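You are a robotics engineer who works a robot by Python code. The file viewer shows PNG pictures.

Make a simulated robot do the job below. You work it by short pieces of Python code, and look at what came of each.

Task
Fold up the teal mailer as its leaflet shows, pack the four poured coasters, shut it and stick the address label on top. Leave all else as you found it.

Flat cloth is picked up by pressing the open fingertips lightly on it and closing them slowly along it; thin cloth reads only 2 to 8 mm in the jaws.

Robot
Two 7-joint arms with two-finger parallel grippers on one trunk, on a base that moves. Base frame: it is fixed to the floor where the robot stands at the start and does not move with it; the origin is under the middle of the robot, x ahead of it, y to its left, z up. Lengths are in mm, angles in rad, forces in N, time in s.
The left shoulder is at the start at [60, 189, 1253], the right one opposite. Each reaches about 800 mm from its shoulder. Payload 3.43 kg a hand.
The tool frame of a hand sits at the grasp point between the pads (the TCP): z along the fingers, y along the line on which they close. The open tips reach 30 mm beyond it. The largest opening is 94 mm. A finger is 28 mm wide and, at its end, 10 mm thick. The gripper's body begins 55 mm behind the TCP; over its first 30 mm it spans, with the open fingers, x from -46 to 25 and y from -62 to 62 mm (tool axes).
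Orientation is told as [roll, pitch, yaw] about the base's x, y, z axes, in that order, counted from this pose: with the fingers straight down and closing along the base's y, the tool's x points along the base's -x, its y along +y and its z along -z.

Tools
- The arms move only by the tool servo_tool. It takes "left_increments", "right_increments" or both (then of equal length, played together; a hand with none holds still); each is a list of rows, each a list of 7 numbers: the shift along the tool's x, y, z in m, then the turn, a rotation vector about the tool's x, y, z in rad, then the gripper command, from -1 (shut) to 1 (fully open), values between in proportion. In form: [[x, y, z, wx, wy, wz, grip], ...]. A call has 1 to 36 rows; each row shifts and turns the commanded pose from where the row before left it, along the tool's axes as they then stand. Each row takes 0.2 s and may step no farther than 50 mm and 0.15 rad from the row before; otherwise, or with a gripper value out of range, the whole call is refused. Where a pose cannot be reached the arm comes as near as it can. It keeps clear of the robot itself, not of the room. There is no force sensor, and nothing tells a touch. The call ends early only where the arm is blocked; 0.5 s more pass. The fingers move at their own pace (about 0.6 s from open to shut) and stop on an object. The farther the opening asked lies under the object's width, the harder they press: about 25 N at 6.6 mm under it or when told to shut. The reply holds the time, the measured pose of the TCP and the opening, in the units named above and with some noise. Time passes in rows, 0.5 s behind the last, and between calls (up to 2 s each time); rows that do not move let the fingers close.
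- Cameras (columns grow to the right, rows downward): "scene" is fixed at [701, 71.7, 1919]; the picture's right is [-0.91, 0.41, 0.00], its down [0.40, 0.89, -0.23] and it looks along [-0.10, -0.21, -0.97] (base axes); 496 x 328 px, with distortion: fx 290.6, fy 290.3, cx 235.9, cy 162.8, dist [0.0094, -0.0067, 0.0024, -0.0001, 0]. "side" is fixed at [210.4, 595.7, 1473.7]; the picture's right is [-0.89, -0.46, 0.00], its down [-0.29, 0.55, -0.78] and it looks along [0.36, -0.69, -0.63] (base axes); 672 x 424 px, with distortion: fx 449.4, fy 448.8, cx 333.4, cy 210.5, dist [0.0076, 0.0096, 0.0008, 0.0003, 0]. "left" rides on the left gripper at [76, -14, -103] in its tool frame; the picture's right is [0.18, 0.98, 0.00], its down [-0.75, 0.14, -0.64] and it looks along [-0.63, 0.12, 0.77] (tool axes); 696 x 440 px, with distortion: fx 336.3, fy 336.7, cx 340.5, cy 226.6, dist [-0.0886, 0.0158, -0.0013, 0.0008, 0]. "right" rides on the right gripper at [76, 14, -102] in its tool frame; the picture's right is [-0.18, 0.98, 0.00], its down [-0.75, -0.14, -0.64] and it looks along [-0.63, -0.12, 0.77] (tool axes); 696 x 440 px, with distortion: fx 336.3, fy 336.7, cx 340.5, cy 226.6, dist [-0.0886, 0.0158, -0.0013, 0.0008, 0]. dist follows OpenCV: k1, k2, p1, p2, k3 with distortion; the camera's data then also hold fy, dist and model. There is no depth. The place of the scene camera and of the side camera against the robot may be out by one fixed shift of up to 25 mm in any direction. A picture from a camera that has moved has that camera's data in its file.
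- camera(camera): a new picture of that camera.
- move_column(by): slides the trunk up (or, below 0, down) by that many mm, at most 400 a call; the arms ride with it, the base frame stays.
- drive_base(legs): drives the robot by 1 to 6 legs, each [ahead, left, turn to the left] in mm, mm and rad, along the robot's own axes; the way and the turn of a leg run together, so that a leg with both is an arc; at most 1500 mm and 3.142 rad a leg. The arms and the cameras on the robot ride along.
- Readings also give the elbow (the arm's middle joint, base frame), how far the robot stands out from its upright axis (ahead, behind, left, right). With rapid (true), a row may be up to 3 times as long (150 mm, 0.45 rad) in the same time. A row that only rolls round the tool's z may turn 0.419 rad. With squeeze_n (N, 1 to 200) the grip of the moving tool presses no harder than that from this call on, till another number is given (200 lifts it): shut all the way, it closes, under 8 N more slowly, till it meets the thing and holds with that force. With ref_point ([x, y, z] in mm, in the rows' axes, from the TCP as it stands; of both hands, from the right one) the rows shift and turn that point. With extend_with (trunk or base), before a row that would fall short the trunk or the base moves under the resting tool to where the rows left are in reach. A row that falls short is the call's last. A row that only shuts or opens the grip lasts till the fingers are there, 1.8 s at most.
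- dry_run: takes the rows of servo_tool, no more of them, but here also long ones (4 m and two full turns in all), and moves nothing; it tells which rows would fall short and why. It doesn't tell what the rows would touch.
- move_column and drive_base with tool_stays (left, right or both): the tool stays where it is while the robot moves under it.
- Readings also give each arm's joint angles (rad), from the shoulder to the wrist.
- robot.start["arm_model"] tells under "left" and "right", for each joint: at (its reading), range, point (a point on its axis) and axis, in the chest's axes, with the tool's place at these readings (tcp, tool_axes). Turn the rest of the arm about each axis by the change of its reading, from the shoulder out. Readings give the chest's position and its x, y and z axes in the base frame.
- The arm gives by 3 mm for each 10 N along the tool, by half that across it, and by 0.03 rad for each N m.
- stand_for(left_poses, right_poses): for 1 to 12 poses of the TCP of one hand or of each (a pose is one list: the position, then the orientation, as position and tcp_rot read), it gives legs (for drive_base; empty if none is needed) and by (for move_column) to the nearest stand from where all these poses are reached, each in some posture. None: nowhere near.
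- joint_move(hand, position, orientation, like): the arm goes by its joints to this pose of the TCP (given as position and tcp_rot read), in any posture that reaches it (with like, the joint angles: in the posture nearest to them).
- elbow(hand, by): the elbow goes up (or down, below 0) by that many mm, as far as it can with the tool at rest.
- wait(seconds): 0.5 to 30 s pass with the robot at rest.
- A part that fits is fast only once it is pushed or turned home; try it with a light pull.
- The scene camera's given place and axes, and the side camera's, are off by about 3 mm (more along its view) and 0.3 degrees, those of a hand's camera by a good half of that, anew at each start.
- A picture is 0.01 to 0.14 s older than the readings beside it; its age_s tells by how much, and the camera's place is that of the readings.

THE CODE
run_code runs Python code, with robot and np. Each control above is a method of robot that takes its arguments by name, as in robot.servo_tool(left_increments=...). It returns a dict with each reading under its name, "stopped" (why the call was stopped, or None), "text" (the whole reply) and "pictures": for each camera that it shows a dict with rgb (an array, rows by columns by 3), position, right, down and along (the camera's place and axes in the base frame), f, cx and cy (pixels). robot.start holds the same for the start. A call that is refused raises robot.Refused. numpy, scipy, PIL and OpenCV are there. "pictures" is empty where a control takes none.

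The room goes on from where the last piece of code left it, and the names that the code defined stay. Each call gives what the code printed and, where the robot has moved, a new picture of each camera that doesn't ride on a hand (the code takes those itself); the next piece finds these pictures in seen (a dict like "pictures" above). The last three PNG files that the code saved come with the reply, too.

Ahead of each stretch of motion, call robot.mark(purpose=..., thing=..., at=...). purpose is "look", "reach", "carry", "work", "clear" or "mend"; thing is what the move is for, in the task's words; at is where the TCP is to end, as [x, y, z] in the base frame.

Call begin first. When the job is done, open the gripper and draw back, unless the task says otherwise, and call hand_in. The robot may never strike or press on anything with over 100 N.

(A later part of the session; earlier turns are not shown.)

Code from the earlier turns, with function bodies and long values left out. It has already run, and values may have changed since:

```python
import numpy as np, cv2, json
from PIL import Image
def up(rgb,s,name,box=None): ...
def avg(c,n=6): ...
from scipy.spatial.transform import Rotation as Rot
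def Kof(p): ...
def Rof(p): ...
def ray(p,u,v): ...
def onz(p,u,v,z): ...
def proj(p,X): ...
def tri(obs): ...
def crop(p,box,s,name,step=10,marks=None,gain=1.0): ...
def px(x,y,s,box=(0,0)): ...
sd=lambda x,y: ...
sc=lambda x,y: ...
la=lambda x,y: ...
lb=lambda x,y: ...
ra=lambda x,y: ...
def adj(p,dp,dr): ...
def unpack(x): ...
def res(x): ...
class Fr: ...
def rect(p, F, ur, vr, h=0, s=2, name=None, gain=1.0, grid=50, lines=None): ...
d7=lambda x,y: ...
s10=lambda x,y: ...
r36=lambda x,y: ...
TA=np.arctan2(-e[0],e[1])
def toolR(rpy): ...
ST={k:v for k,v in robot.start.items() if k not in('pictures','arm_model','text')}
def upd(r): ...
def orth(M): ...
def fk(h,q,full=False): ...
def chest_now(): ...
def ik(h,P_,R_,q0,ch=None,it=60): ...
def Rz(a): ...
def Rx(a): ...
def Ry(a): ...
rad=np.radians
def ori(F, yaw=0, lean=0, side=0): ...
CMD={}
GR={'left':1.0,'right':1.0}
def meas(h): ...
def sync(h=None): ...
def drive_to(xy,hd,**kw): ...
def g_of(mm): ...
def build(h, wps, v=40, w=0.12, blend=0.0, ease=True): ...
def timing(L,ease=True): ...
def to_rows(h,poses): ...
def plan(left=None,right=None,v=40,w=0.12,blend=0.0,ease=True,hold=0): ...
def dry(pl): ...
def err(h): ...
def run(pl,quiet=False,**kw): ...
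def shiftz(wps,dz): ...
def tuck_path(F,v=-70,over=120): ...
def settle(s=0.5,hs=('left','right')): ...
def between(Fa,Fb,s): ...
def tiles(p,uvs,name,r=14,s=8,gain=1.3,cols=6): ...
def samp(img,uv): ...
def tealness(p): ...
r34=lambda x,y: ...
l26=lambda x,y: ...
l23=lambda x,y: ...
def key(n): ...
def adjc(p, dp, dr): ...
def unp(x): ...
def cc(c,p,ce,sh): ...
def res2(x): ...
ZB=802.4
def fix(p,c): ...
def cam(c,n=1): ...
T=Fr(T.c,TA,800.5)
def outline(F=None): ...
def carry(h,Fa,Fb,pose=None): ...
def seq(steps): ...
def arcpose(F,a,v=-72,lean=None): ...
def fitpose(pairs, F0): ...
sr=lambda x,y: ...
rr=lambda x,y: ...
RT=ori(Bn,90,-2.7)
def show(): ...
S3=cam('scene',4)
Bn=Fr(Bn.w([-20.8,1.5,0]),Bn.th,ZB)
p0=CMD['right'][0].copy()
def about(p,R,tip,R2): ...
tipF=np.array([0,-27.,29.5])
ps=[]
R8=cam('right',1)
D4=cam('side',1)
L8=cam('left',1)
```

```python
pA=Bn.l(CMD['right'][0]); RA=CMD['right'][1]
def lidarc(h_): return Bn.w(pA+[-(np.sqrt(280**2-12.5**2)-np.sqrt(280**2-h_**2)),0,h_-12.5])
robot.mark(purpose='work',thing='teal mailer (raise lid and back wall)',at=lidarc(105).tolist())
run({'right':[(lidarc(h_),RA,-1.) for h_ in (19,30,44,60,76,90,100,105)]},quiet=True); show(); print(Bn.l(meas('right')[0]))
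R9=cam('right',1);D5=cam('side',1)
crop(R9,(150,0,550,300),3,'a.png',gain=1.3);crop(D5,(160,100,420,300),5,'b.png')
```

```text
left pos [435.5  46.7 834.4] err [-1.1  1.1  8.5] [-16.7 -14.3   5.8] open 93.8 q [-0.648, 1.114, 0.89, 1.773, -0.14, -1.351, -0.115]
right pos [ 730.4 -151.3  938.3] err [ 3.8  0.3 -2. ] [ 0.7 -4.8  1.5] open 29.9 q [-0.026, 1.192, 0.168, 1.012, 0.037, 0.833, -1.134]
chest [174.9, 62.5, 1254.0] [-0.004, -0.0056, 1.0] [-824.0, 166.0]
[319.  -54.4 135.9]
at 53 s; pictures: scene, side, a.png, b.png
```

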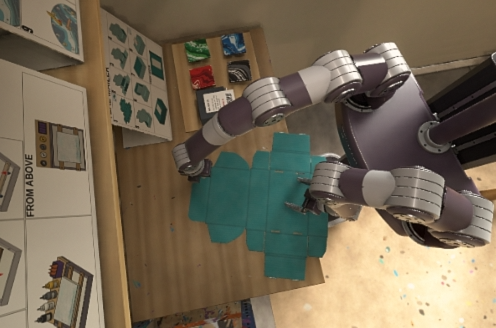

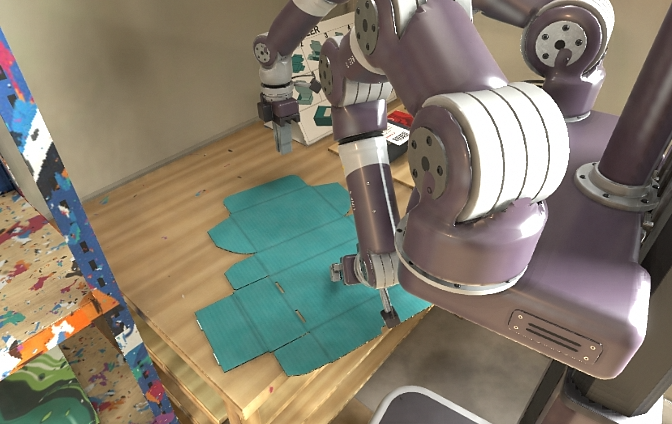

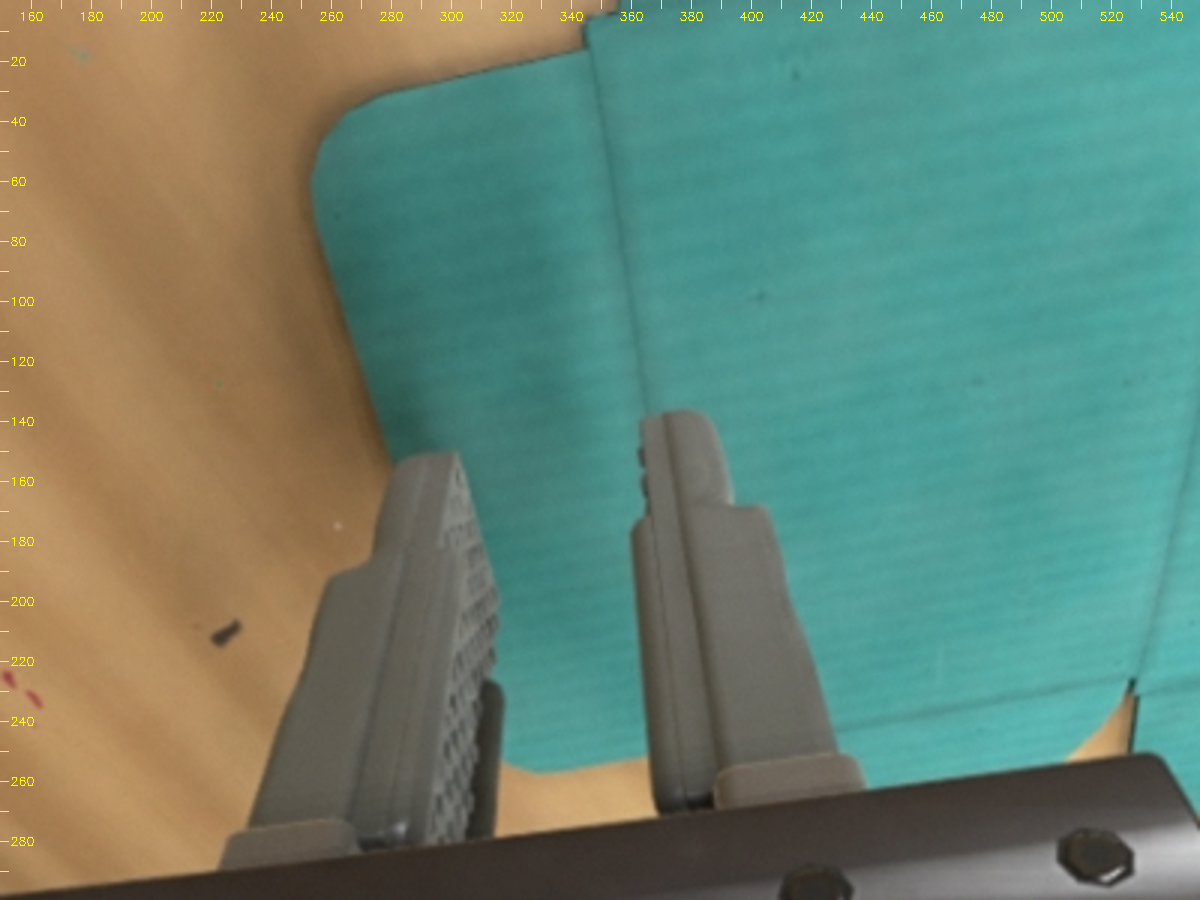

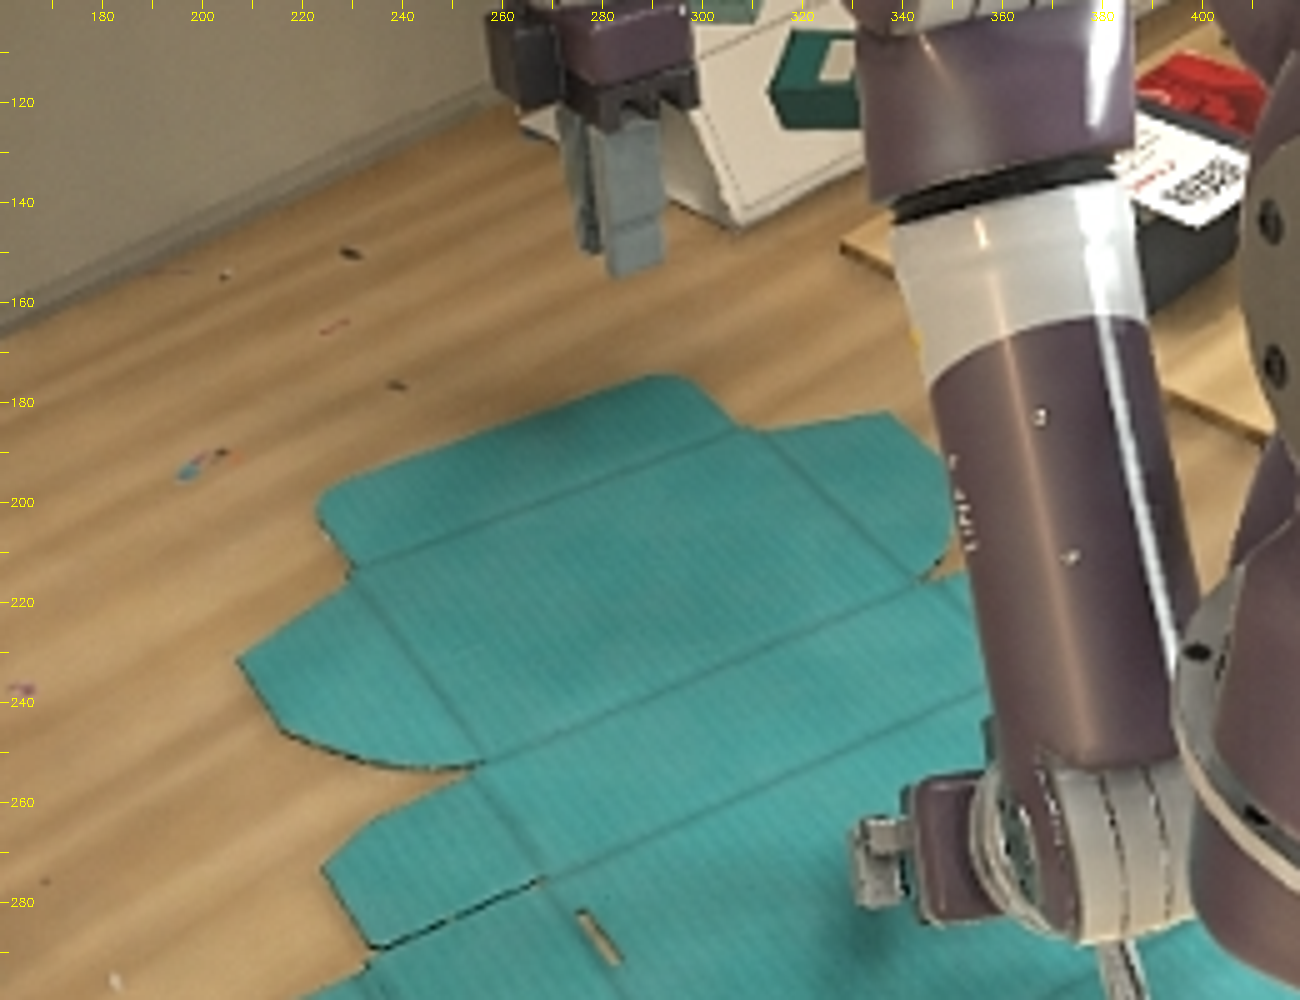

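```python
L9=cam('left',3);D6=cam('side',3);R10=cam('right',2);S4=cam('scene',4)
def c_(p,box,s,g): return np.array(Image.fromarray(np.clip(np.asarray(p['rgb'],float)*g,0,255).astype(np.uint8)).crop(box).resize(((box[2]-box[0])*s,(box[3]-box[1])*s),Image.BICUBIC))
Image.fromarray(np.vstack([c_(p,(225,165,435,270),7,1.7) for p in(L8,L9)])).save('a.png')
print(L8['position'],L9['position'],L8['along'],L9['along'])
for nm,p in(('lift',L8),('flat',L9)):
    g=cv2.GaussianBlur(np.asarray(p['rgb'],'f4')[:,:,1],(0,0),0.6)
    for u in(76.3,149.3):
        out=[]
        for v in(-90,-60,-30):
            x,y=proj(p,Bn.w([u,v,0]))[0]; x2,y2=proj(p,Bn.w([u,v+10,0]))[0]; sl=(y2-y)/(x2-x)
            dy=np.arange(-7,7,.1); xs=np.arange(-8,9)
            pr=samp(g,np.stack(np.broadcast_arrays(x+xs[None],y+dy[:,None]+sl*xs[None]),-1)).mean(1); pr=pr-np.polyval(np.polyfit(dy,pr,1),dy)
            out.append(round(float(dy[np.argmin(pr)]),1))
        print(nm,u,out,'px per mm up',(proj(p,Bn.w([u,-60,1]))-proj(p,Bn.w([u,-60,0])))[0,1].round(2),'px per mm u',(proj(p,Bn.w([u+1,-60,0]))-proj(p,Bn.w([u,-60,0])))[0,1].round(2))
rect(R10,Bn,(130,390),(-190,150),s=4,name='b.png',gain=1.4,lines=outline(),grid=20);
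```

```text
[351.5 137.2 861.4] [351.4 137.3 861.3] [ 0.7 -0.7 -0.2] [ 0.7 -0.7 -0.2]
lift 76.3 [0.2, 0.3, 0.6] px per mm up 1.33 px per mm u 0.36
lift 149.3 [1.8, 2.3, 2.5] px per mm up 1.05 px per mm u 0.22
flat 76.3 [0.2, 0.3, 0.5] px per mm up 1.32 px per mm u 0.36
flat 149.3 [-7.0, -7.0, 1.3] px per mm up 1.05 px per mm u 0.22
at 53 s; pictures: a.png, b.png
```

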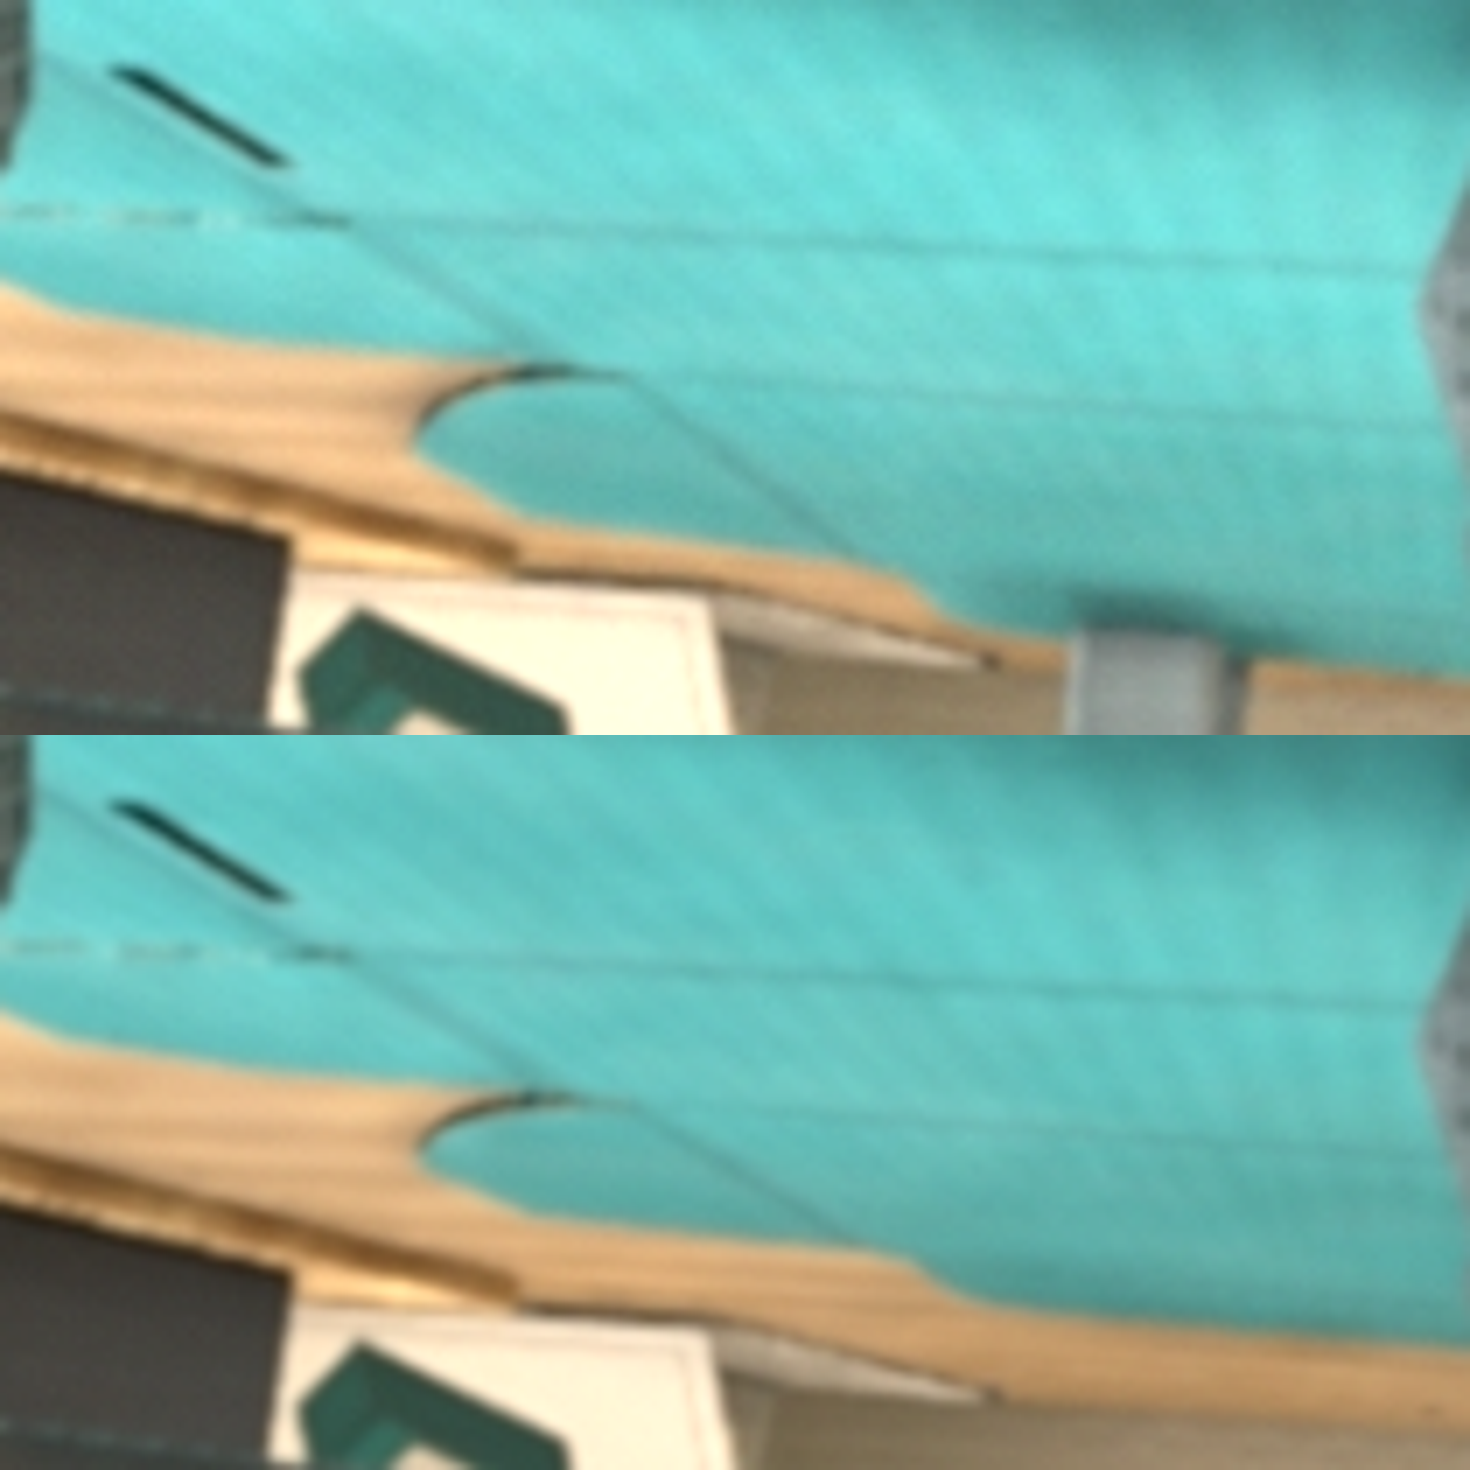

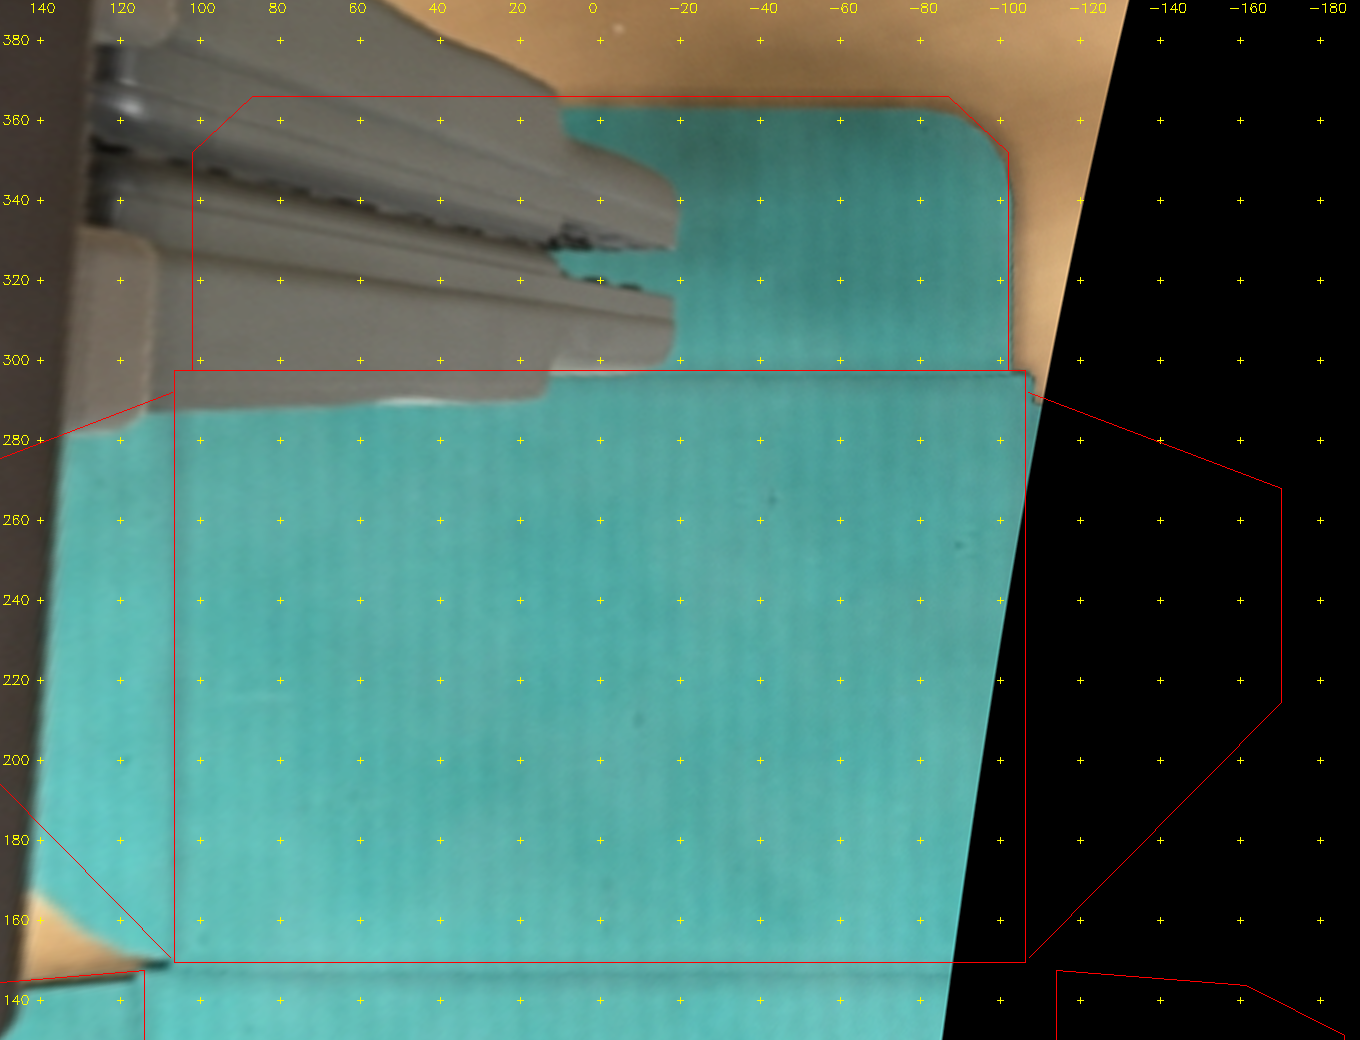

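```python
robot.mark(purpose='mend',thing='teal mailer (take the front wall first)',at=Bn.w([-150,35,60]).tolist())
GR['right']=-1.
pl=plan(left=[(meas('left')[0]+[0,0,55],None)],v=25); pl['right']=[(*CMD['right'],-1.)]*len(pl['left'])
run(pl,quiet=True,squeeze_n=200)
r=drive_to(T.w([-390,-335,0]),TA); upd(robot.wait(seconds=1)); sync(); show()
print(T.l([*ST['robot x, y, heading'][:2],0]),np.degrees(ST['robot x, y, heading'][2]-TA),Bn.l(CMD['left'][0]),Bn.l(CMD['right'][0]))
L10=cam('left',2);R11=cam('right',2);S5=cam('scene',4)
rect(S5,Bn,(-200,400),(-320,320),s=1.5,name='a.png',gain=1.3,lines=outline());rect(R11,Bn,(-20,300),(-250,200),s=2.6,name='b.png',gain=1.3,lines=outline());rect(L10,Bn,(-170,170),(-250,200),s=2.6,name='c.png',gain=1.3,lines=outline());
```

```text
left pos [287.   61.6 860.9] err [0. 0. 0.] [0. 0. 0.] open 93.8 q [-0.658, 1.007, 0.901, 1.878, -0.127, -1.351, -0.113]
right pos [ 545.2 -181.   936. ] err [0. 0. 0.] [0. 0. 0.] open 0.2 q [-0.028, 1.173, 0.178, 1.033, 0.04, 0.815, -1.138]
chest [36.3, 116.7, 1254.3] [0.0, -0.0064, 1.0] [-824.0, 166.0]
[-383.1 -330.1 -800.5] -0.26318614738840895 [-171.7  -89.1   58.5] [ 172.8 -172.   133.6]
at 58 s; pictures: scene, side, a.png, b.png, c.png
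```

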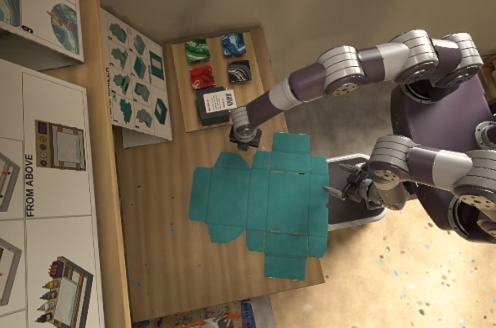

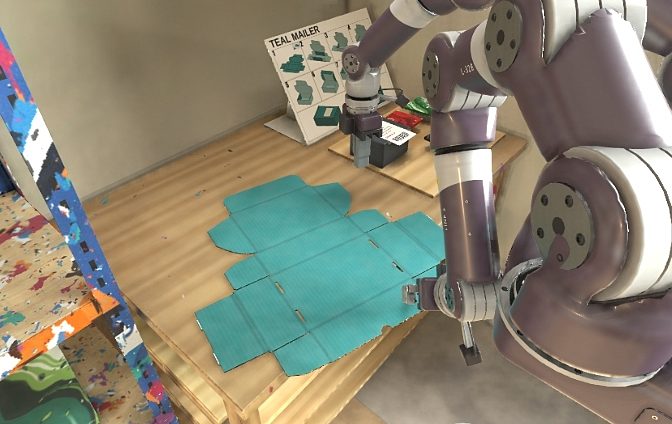

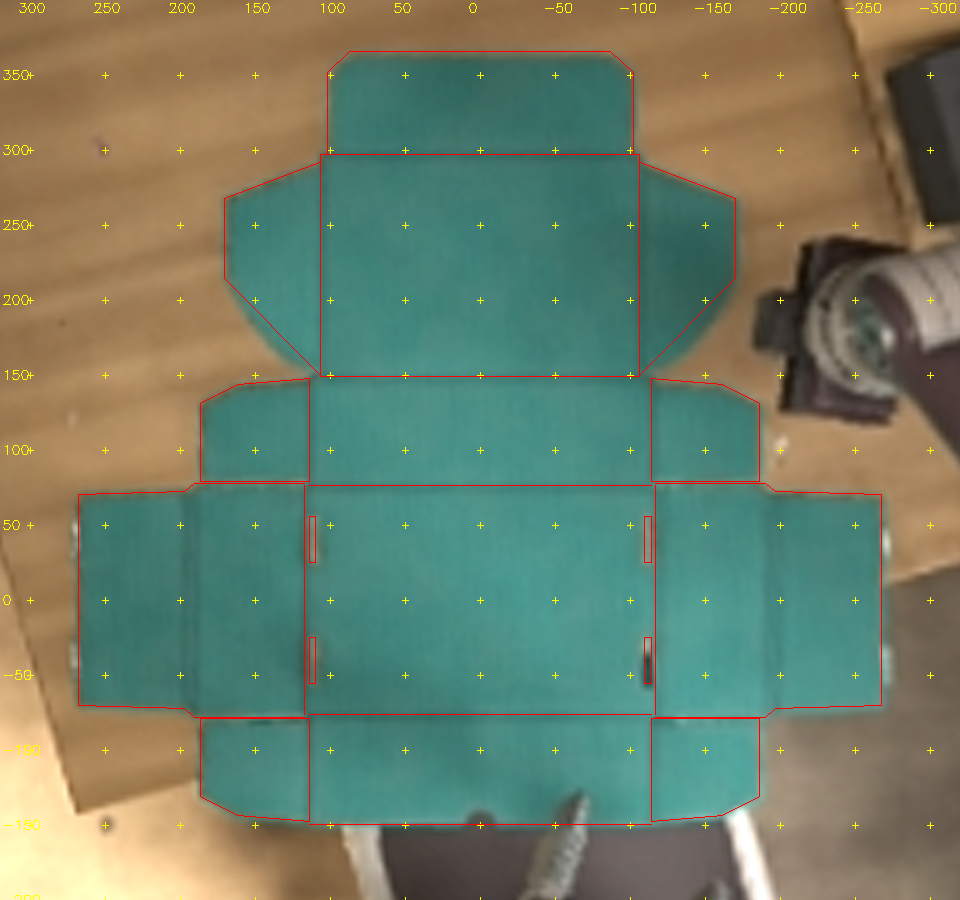

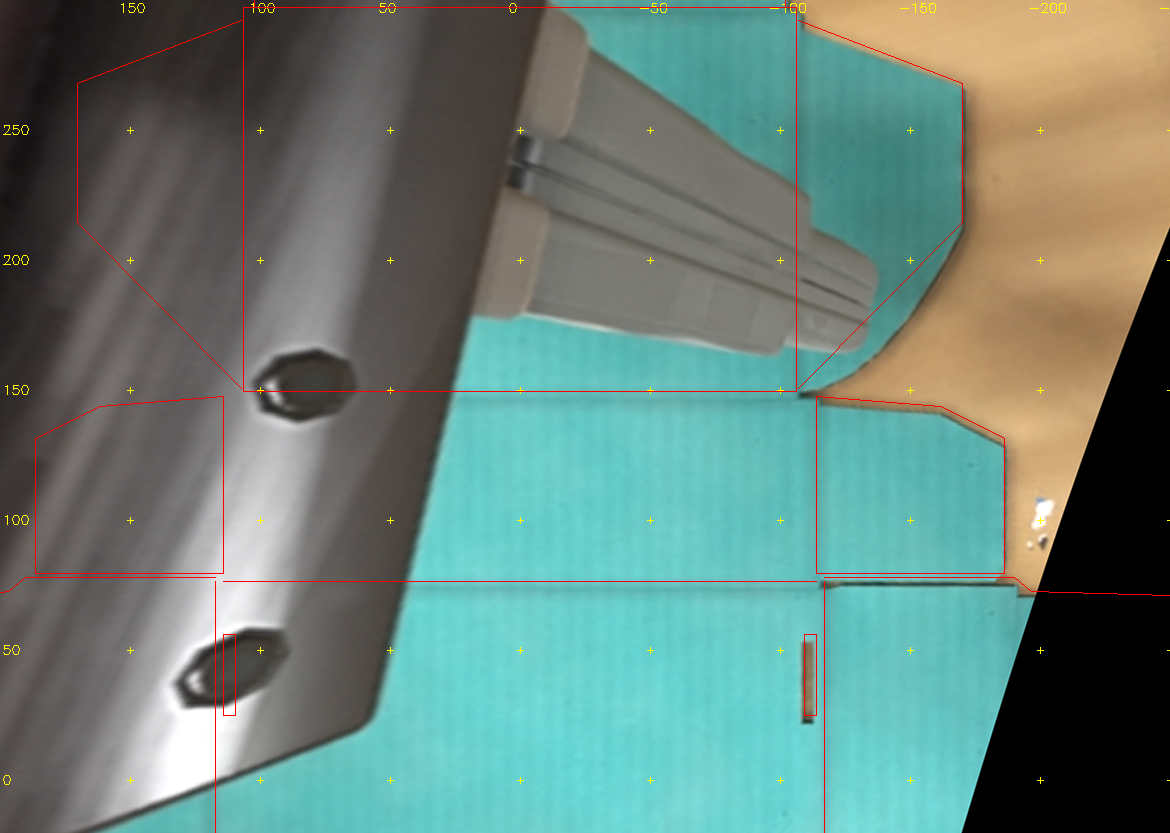

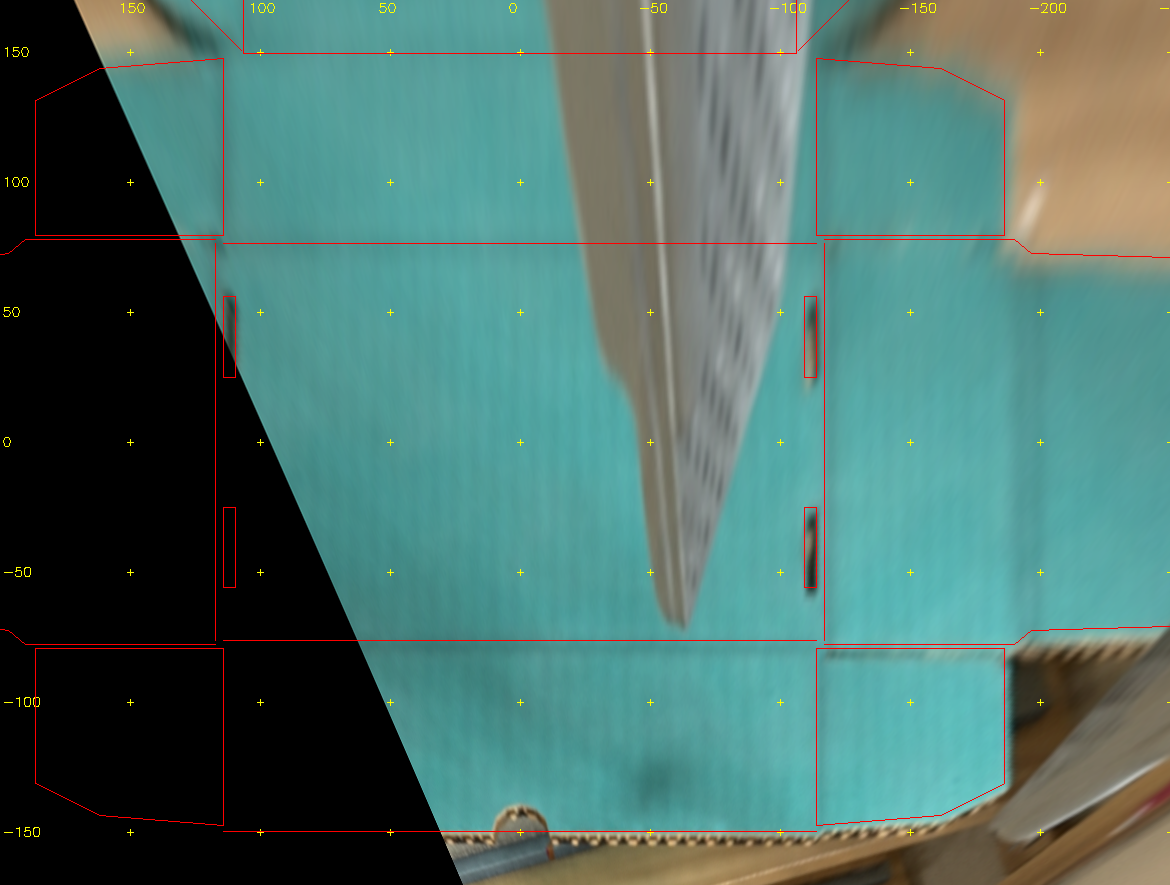

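```python
Bn=Fr(Bn.w([-1.3,0,0]),Bn.th,ZB)
# panels: parent, hinge point, hinge axis (valley fold positive), outline in the flat blank
PAN={'floor':(None,None,None,[(76.3,117),(76.3,-117),(-76.3,-117),(-76.3,117)]),
 'front':('floor',(-76.3,0),(0,1,0),[(-76.3,114),(-149.7,114),(-149.7,-114),(-76.3,-114)]),
 'back':('floor',(76.3,0),(0,-1,0),[(76.3,114),(149,114),(149,-114),(76.3,-114)]),
 'lid':('back',(149,0),(0,-1,0),[(149,106.8),(297.3,106.8),(297.3,-106.8),(149,-106.8)]),
 'tuck':('lid',(297.3,0),(0,-1,0),[(297.3,101.5),(342,101.5),(357,95),(363.5,80),(363.5,-80),(357,-95),(342,-101.5),(297.3,-101.5)])}
for s,n in((1,'L'),(-1,'R')):
    PAN['eF'+n]=('front',(0,s*114),(s,0,0),[(-79.3,s*114),(-79.3,s*186.2),(-131.2,s*186.2),(-143.7,s*161.7),(-147.5,s*114)])
    PAN['eB'+n]=('back',(0,s*114),(s,0,0),[(79.3,s*114),(79.3,s*186.2),(131.2,s*186.2),(143.7,s*161.7),(147.5,s*114)])
    PAN['d'+n]=('lid',(0,s*106.8),(s,0,0),[(151,s*106.8),(156,s*122),(165,s*135),(180,s*149),(197,s*161),(214.5,s*170.3),(268,s*170.3),(291,s*106.8)])
    PAN['o'+n]=('floor',(0,s*117),(s,0,0),[(78,s*117),(78,s*190.3),(-78,s*190.3),(-78,s*117)])
    PAN['s'+n]=('o'+n,(0,s*190.3),(s,0,0),[(73,s*190.3),(73,s*196.8),(-73,s*196.8),(-73,s*190.3)])
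    PAN['i'+n]=('s'+n,(0,s*196.8),(s,0,0),[(72.5,s*196.8),(70.5,s*267.7),(-70.5,s*267.7),(-72.5,s*196.8)])
def ptf(A,n):
    par,hp,ax,_=PAN[n]
    if par is None:
        R=Ry(-rad(A.get('pitch',0)));h=np.array([-76.3,0,0]);return R,h-R@h
    Rp,tp=ptf(A,par);R=Rot.from_rotvec(np.array(ax,float)*rad(A.get(n,0))).as_matrix();h=np.array([*hp,0.])
    return Rp@R,tp+Rp@(h-R@h)
def ppt(F,A,n,p):
    R,t=ptf(A,n);p=np.array(p,float)
    if p.shape[-1]==2:p=np.concatenate([p,np.zeros(p.shape[:-1]+(1,))],-1)
    return F.w(p@R.T+t)
def boxpts(x,y,z,st=7):
    g=[np.linspace(a,b,max(2,int(np.ceil((b-a)/st))+1)) for a,b in(x,sorted(y),z)]
    P_=np.stack(np.meshgrid(*g,indexing='ij'),-1);m=np.zeros(P_.shape[:3],bool);m[[0,-1]]=m[:,[0,-1]]=m[:,:,[0,-1]]=True;return P_[m]
_sph=np.array([v/np.linalg.norm(v) for v in boxpts((-1,1),(-1,1),(-1,1),.5)])
_cyl=np.array([[47*np.cos(a),47*np.sin(a),z] for a in np.arange(0,6.28,.25) for z in np.arange(-245,-120,10.)])
def gparts(h,w):
    d={}
    for s,n in((1,'f+'),(-1,'f-')): d[n]=np.vstack([boxpts((-14,14),(s*w/2,s*(w/2+10)),(0,29.5),5),boxpts((-14,14),(s*w/2,s*(w/2+14.5)),(-55,0),5)])
    d['body']=np.vstack([boxpts((-46,25),(-62,62),(-85,-55)),boxpts((-46,28),(-58,58),(-125,-85),10),boxpts((-12,12),(-w/2-24,w/2+24),(-68,-55))])
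    sy=-1 if h=='left' else 1
    d['cam']=np.vstack([_sph*31+[85,sy*15,-114],_sph*12+[62,sy*10,-145]]);d['wrist']=_cyl
    return d
def polydist(P2,poly):
    poly=np.array(poly,float);e=np.roll(poly,-1,0)-poly;w=P2[:,None]-poly[None]
    t=np.clip((w*e).sum(-1)/(e*e).sum(-1),0,1);d=np.linalg.norm(w-t[...,None]*e,axis=-1).min(1)
    c=e[None,:,0]*w[...,1]-e[None,:,1]*w[...,0];ins=(c>=0).all(1)|(c<=0).all(1);return np.where(ins,0,d)
OBST={'table':((0,800),(-1059,0),(-25,0)),'board':((60,460),(-1041,-642),(0,9)),'disp':((222,330),(-772,-648),(0,86)),'label':((187,304),(-752,-672),(82,86)),'post':((280,330),(10,60),(-800,900)),'leaflet':((440,600),(-1050,-615),(0,300)),'wall':((-900,900),(-1300,-1070),(-800,1500))}
def clear(h,pose,F,A,lim=12,skip=()):
    p,R,g=pose;out={}
    for n,P_ in gparts(h,(g+1)*47).items():
        X=P_@R.T+p;Xl=F.l(X);Xt=T.l(X)
        for k in PAN:
            if k in skip: continue
            Rk,tk=ptf(A,k);Y=(Xl-tk)@Rk
            m=np.abs(Y[:,2]+.9)<lim+1
            if m.any():
                d=np.hypot(polydist(Y[m,:2],PAN[k][3]),Y[m,2]+.9).min()-.9
                if d<lim: out[n+'/'+k]=round(float(d),1)
        for k,bx in OBST.items():
            if k in skip: continue
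            lo,hi=np.array(bx).T;q=np.maximum(lo-Xt,Xt-hi);d=(np.linalg.norm(np.maximum(q,0),axis=1)+np.minimum(q.max(1),0)).min()
            if d<lim: out[n+'/'+k]=round(float(d),1)
    return out
def check(pl,F,A,lim=10,skip=()):
    for h in pl:
        for i,ps in enumerate(pl[h]):
            Ai=A[i] if isinstance(A,list) else A;Fi=F[i] if isinstance(F,list) else F
            o=clear(h,ps,Fi,Ai,lim,skip)
            if o: print(h,i,o)
def myik(pl,q0=None):
    for h in pl:
        q=np.array(ST[h+'_joint angles'] if q0 is None else q0[h]);qs=[];bad=[]
        for i,(p,R,g) in enumerate(pl[h]):
            q,e,a=ik(h,p,R,q);qs.append(q)
            if e>1 or a>.01: bad.append((i,round(float(e)),round(float(a),2)))
        qs=np.array(qs);print(h,'min',qs.min(0).round(2).tolist(),'max',qs.max(0).round(2).tolist(),'end',q.round(2).tolist(),'maxstep',np.abs(np.diff(qs,axis=0)).max().round(2) if len(qs)>1 else 0,'bad',bad)
def overlay(p,F,A,name,box=None,s=2,gain=1.2,only=None):
    box=box or (0,0,p['rgb'].shape[1],p['rgb'].shape[0])
    im=np.array(Image.fromarray(np.clip(np.asarray(p['rgb'],float)*gain,0,255).astype(np.uint8)).crop(box).resize((int((box[2]-box[0])*s),int((box[3]-box[1])*s)),Image.BICUBIC))
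    for k in only or PAN:
        po=np.array(PAN[k][3]+PAN[k][3][:1],float);po=np.vstack([np.linspace(a,b,8) for a,b in zip(po[:-1],po[1:])])
        X=ppt(F,A,k,po);Y=(X-p['position'])@Rof(p).T;ok=(Y[:,2]>15)&(np.hypot(Y[:,0],Y[:,1])<1.5*Y[:,2])
        uv=(proj(p,X)-box[:2]+.5)*s
        for i in range(len(uv)-1):
            if ok[i] and ok[i+1]: cv2.line(im,tuple(np.int32(uv[i])),tuple(np.int32(uv[i+1])),(255,40,40),1,cv2.LINE_AA)
    if name: Image.fromarray(im).save(name)
    return im
def frontpose(F,al,lean,e,v=35,gap=0,back=0):
    E=np.array([-76.3-73.4*np.cos(rad(al))-1.5*np.sin(rad(al)),v,73.4*np.sin(rad(al))-1.5*np.cos(rad(al))])
    c=np.array([np.cos(rad(lean)),0,np.sin(rad(lean))]);z=np.array([np.sin(rad(lean)),0,-np.cos(rad(lean))])
    return F.w(E+(47-gap)*c-(29.5-e+back)*z),ori(F,-90,lean)
RH=ori(Bn,0,0,15)
pl=plan(left=[frontpose(Bn,0,35,25,gap=6,back=55),frontpose(Bn,0,35,25,gap=5)+(None,20)],right=[(Bn.w([5,-95,80]),RH),(Bn.w([-8,-73,34]),RH,None,20)],blend=1.5,w=.13)
check(pl,Bn,{});myik(pl);dry(pl)
```

```text
left 12 {'f-/front': 4.9}
left 13 {'f-/front': 5.1}
left 14 {'f-/front': 4.5}
right 14 {'f+/floor': 5.5, 'f+/table': 7.4, 'f-/floor': 2.9, 'f-/table': 4.8}
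left min [-0.64, 0.91, 0.83, 1.77, -0.13, -1.33, -1.57] max [-0.27, 1.06, 0.9, 1.96, -0.01, -1.13, -0.18] end [-0.27, 1.06, 0.83, 1.77, -0.01, -1.13, -1.57] maxstep 0.14 bad []
right min [-0.32, 0.8, 0.2, 1.07, 0.06, 0.22, -1.08] max [-0.03, 1.15, 0.86, 1.45, 1.32, 0.78, -0.57] end [-0.32, 0.88, 0.86, 1.2, 1.32, 0.22, -0.71] maxstep 0.18 bad []
15 rows; dry: every row is in reach
at 58 s; pictures: scene, side
```

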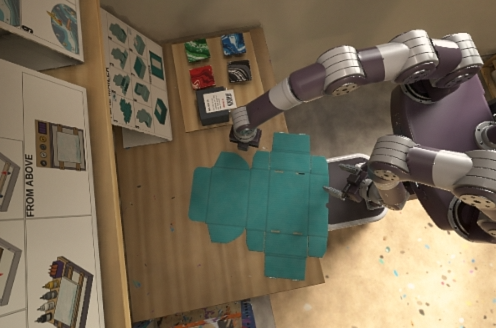

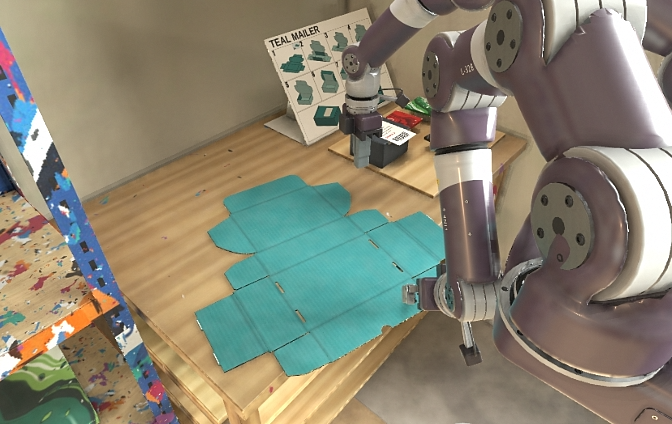

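```python
robot.mark(purpose='reach',thing='teal mailer front wall',at=pl['left'][-1][0].tolist())
pl['right']+=[(Bn.w([-8,-73,28]),RH,-1.),(Bn.w([-8,-73,23]),RH,-1.)];pl['left']+=[pl['left'][-1]]*2
run(pl,quiet=True);upd(robot.wait(seconds=.5));show();print(Bn.l(meas('right')[0]))
L11=cam('left');overlay(L11,Bn,{},'a.png',s=1.6,gain=1.4);
```

```text
left pos [391.1 144.3 829.7] err [-3.   0.9  1. ] [-7.4 -2.9  0.1] open 93.8 q [-0.269, 1.049, 0.846, 1.759, -0.016, -1.129, -1.566]
right pos [435.9  -5.8 833.4] err [-0.1 -1.   8. ] [ 1.4 -2.  -0.7] open 0.2 q [-0.316, 0.897, 0.866, 1.173, 1.302, 0.218, -0.688]
chest [33.0, 118.9, 1253.5] [-0.0013, -0.0055, 1.0] [-824.0, 166.0]
[ -7.6 -73.9  31. ]
at 62 s; pictures: scene, side, a.png
```

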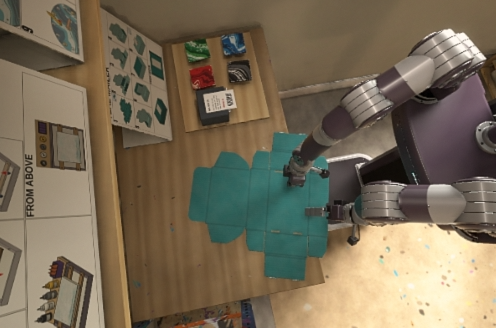

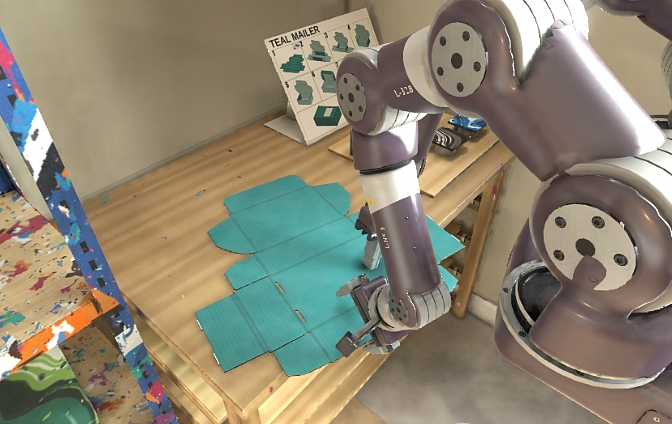

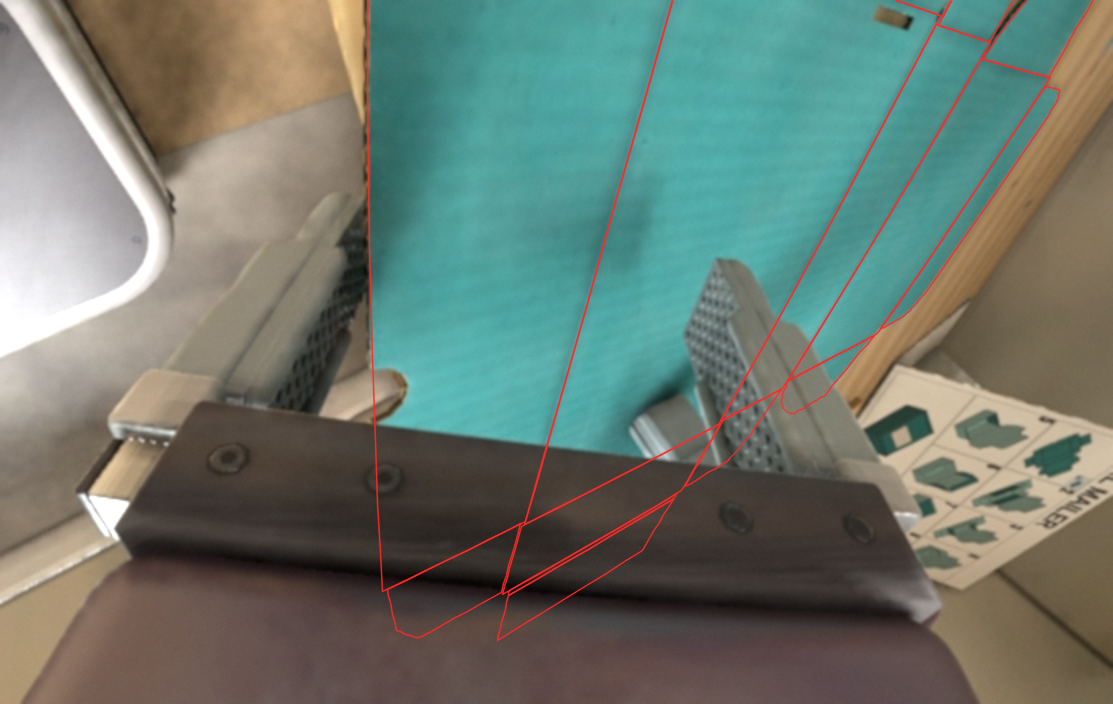

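```python
def trim(h,k=0.7):
    e=err(h);CMD[h]=(CMD[h][0]+k*e[0],Rot.from_rotvec(k*e[1]/1000).as_matrix()@CMD[h][1])
trim('left',0.6)
wp=[frontpose(Bn,a,35*(1-a/90),25+10*a/90) for a in range(0,91,10)]
R0v=ori(Bn,-90,0)
wp+=[(Bn.w([-77.8+38.4*np.tan(rad(20))+47,35,38.4+29.5]),R0v,None,8)]
pl=plan(left=wp,v=16,w=.1,hold=2); myik(pl)
robot.mark(purpose='work',thing='teal mailer front wall (fold up)',at=pl['left'][-1][0].tolist())
run(pl,quiet=True);show();L12=cam('left');D7=cam('side')
run(plan(left=[(Bn.w([-77,35,60]),R0v)],v=22),quiet=True);upd(robot.wait(seconds=1));show();L13=cam('left');D8=cam('side',2)
Image.fromarray(np.vstack([overlay(L12,Bn,{'front':110},None,s=1.4,gain=1.4),overlay(L13,Bn,{'front':90},None,s=1.4,gain=1.4)])).save('a.png')
overlay(D8,Bn,{'front':90},'b.png',box=(180,160,480,400),s=4);
```

```text
left min [-0.27, 0.88, 0.26, 1.58, -0.05, -1.08, -1.66] max [-0.27, 1.08, 0.82, 1.85, 0.09, 0.23, -1.52] end [-0.27, 1.08, 0.26, 1.58, 0.02, 0.23, -1.6] maxstep 0.21 bad []
left pos [479.2  92.3 871.9] err [-2.7 -1.1  1.6] [ 3.1 15.5 -1. ] open 93.8 q [-0.276, 1.044, 0.325, 1.534, 0.042, 0.255, -1.614]
right pos [438.9  -5.8 831.9] err [ 2.9 -1.   6.5] [-2.9 -7.5 -6.7] open 0.2 q [-0.316, 0.899, 0.864, 1.168, 1.304, 0.213, -0.684]
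chest [32.7, 118.3, 1253.5] [-0.0016, -0.0059, 1.0] [-824.0, 166.0]
left pos [430.6 121.6 861.4] err [ 1.  -1.6 -1. ] [ 2.1 -2.4  2.1] open 93.8 q [-0.278, 0.951, 0.469, 1.681, 0.103, 0.04, -1.674]
right pos [438.9  -5.8 831.8] err [ 2.9 -1.   6.4] [-3.3 -6.2 -3.7] open 0.2 q [-0.316, 0.897, 0.862, 1.169, 1.302, 0.213, -0.684]
chest [33.4, 118.3, 1253.5] [-0.001, -0.006, 1.0] [-824.0, 166.0]
at 68 s; pictures: scene, side, a.png, b.png
```

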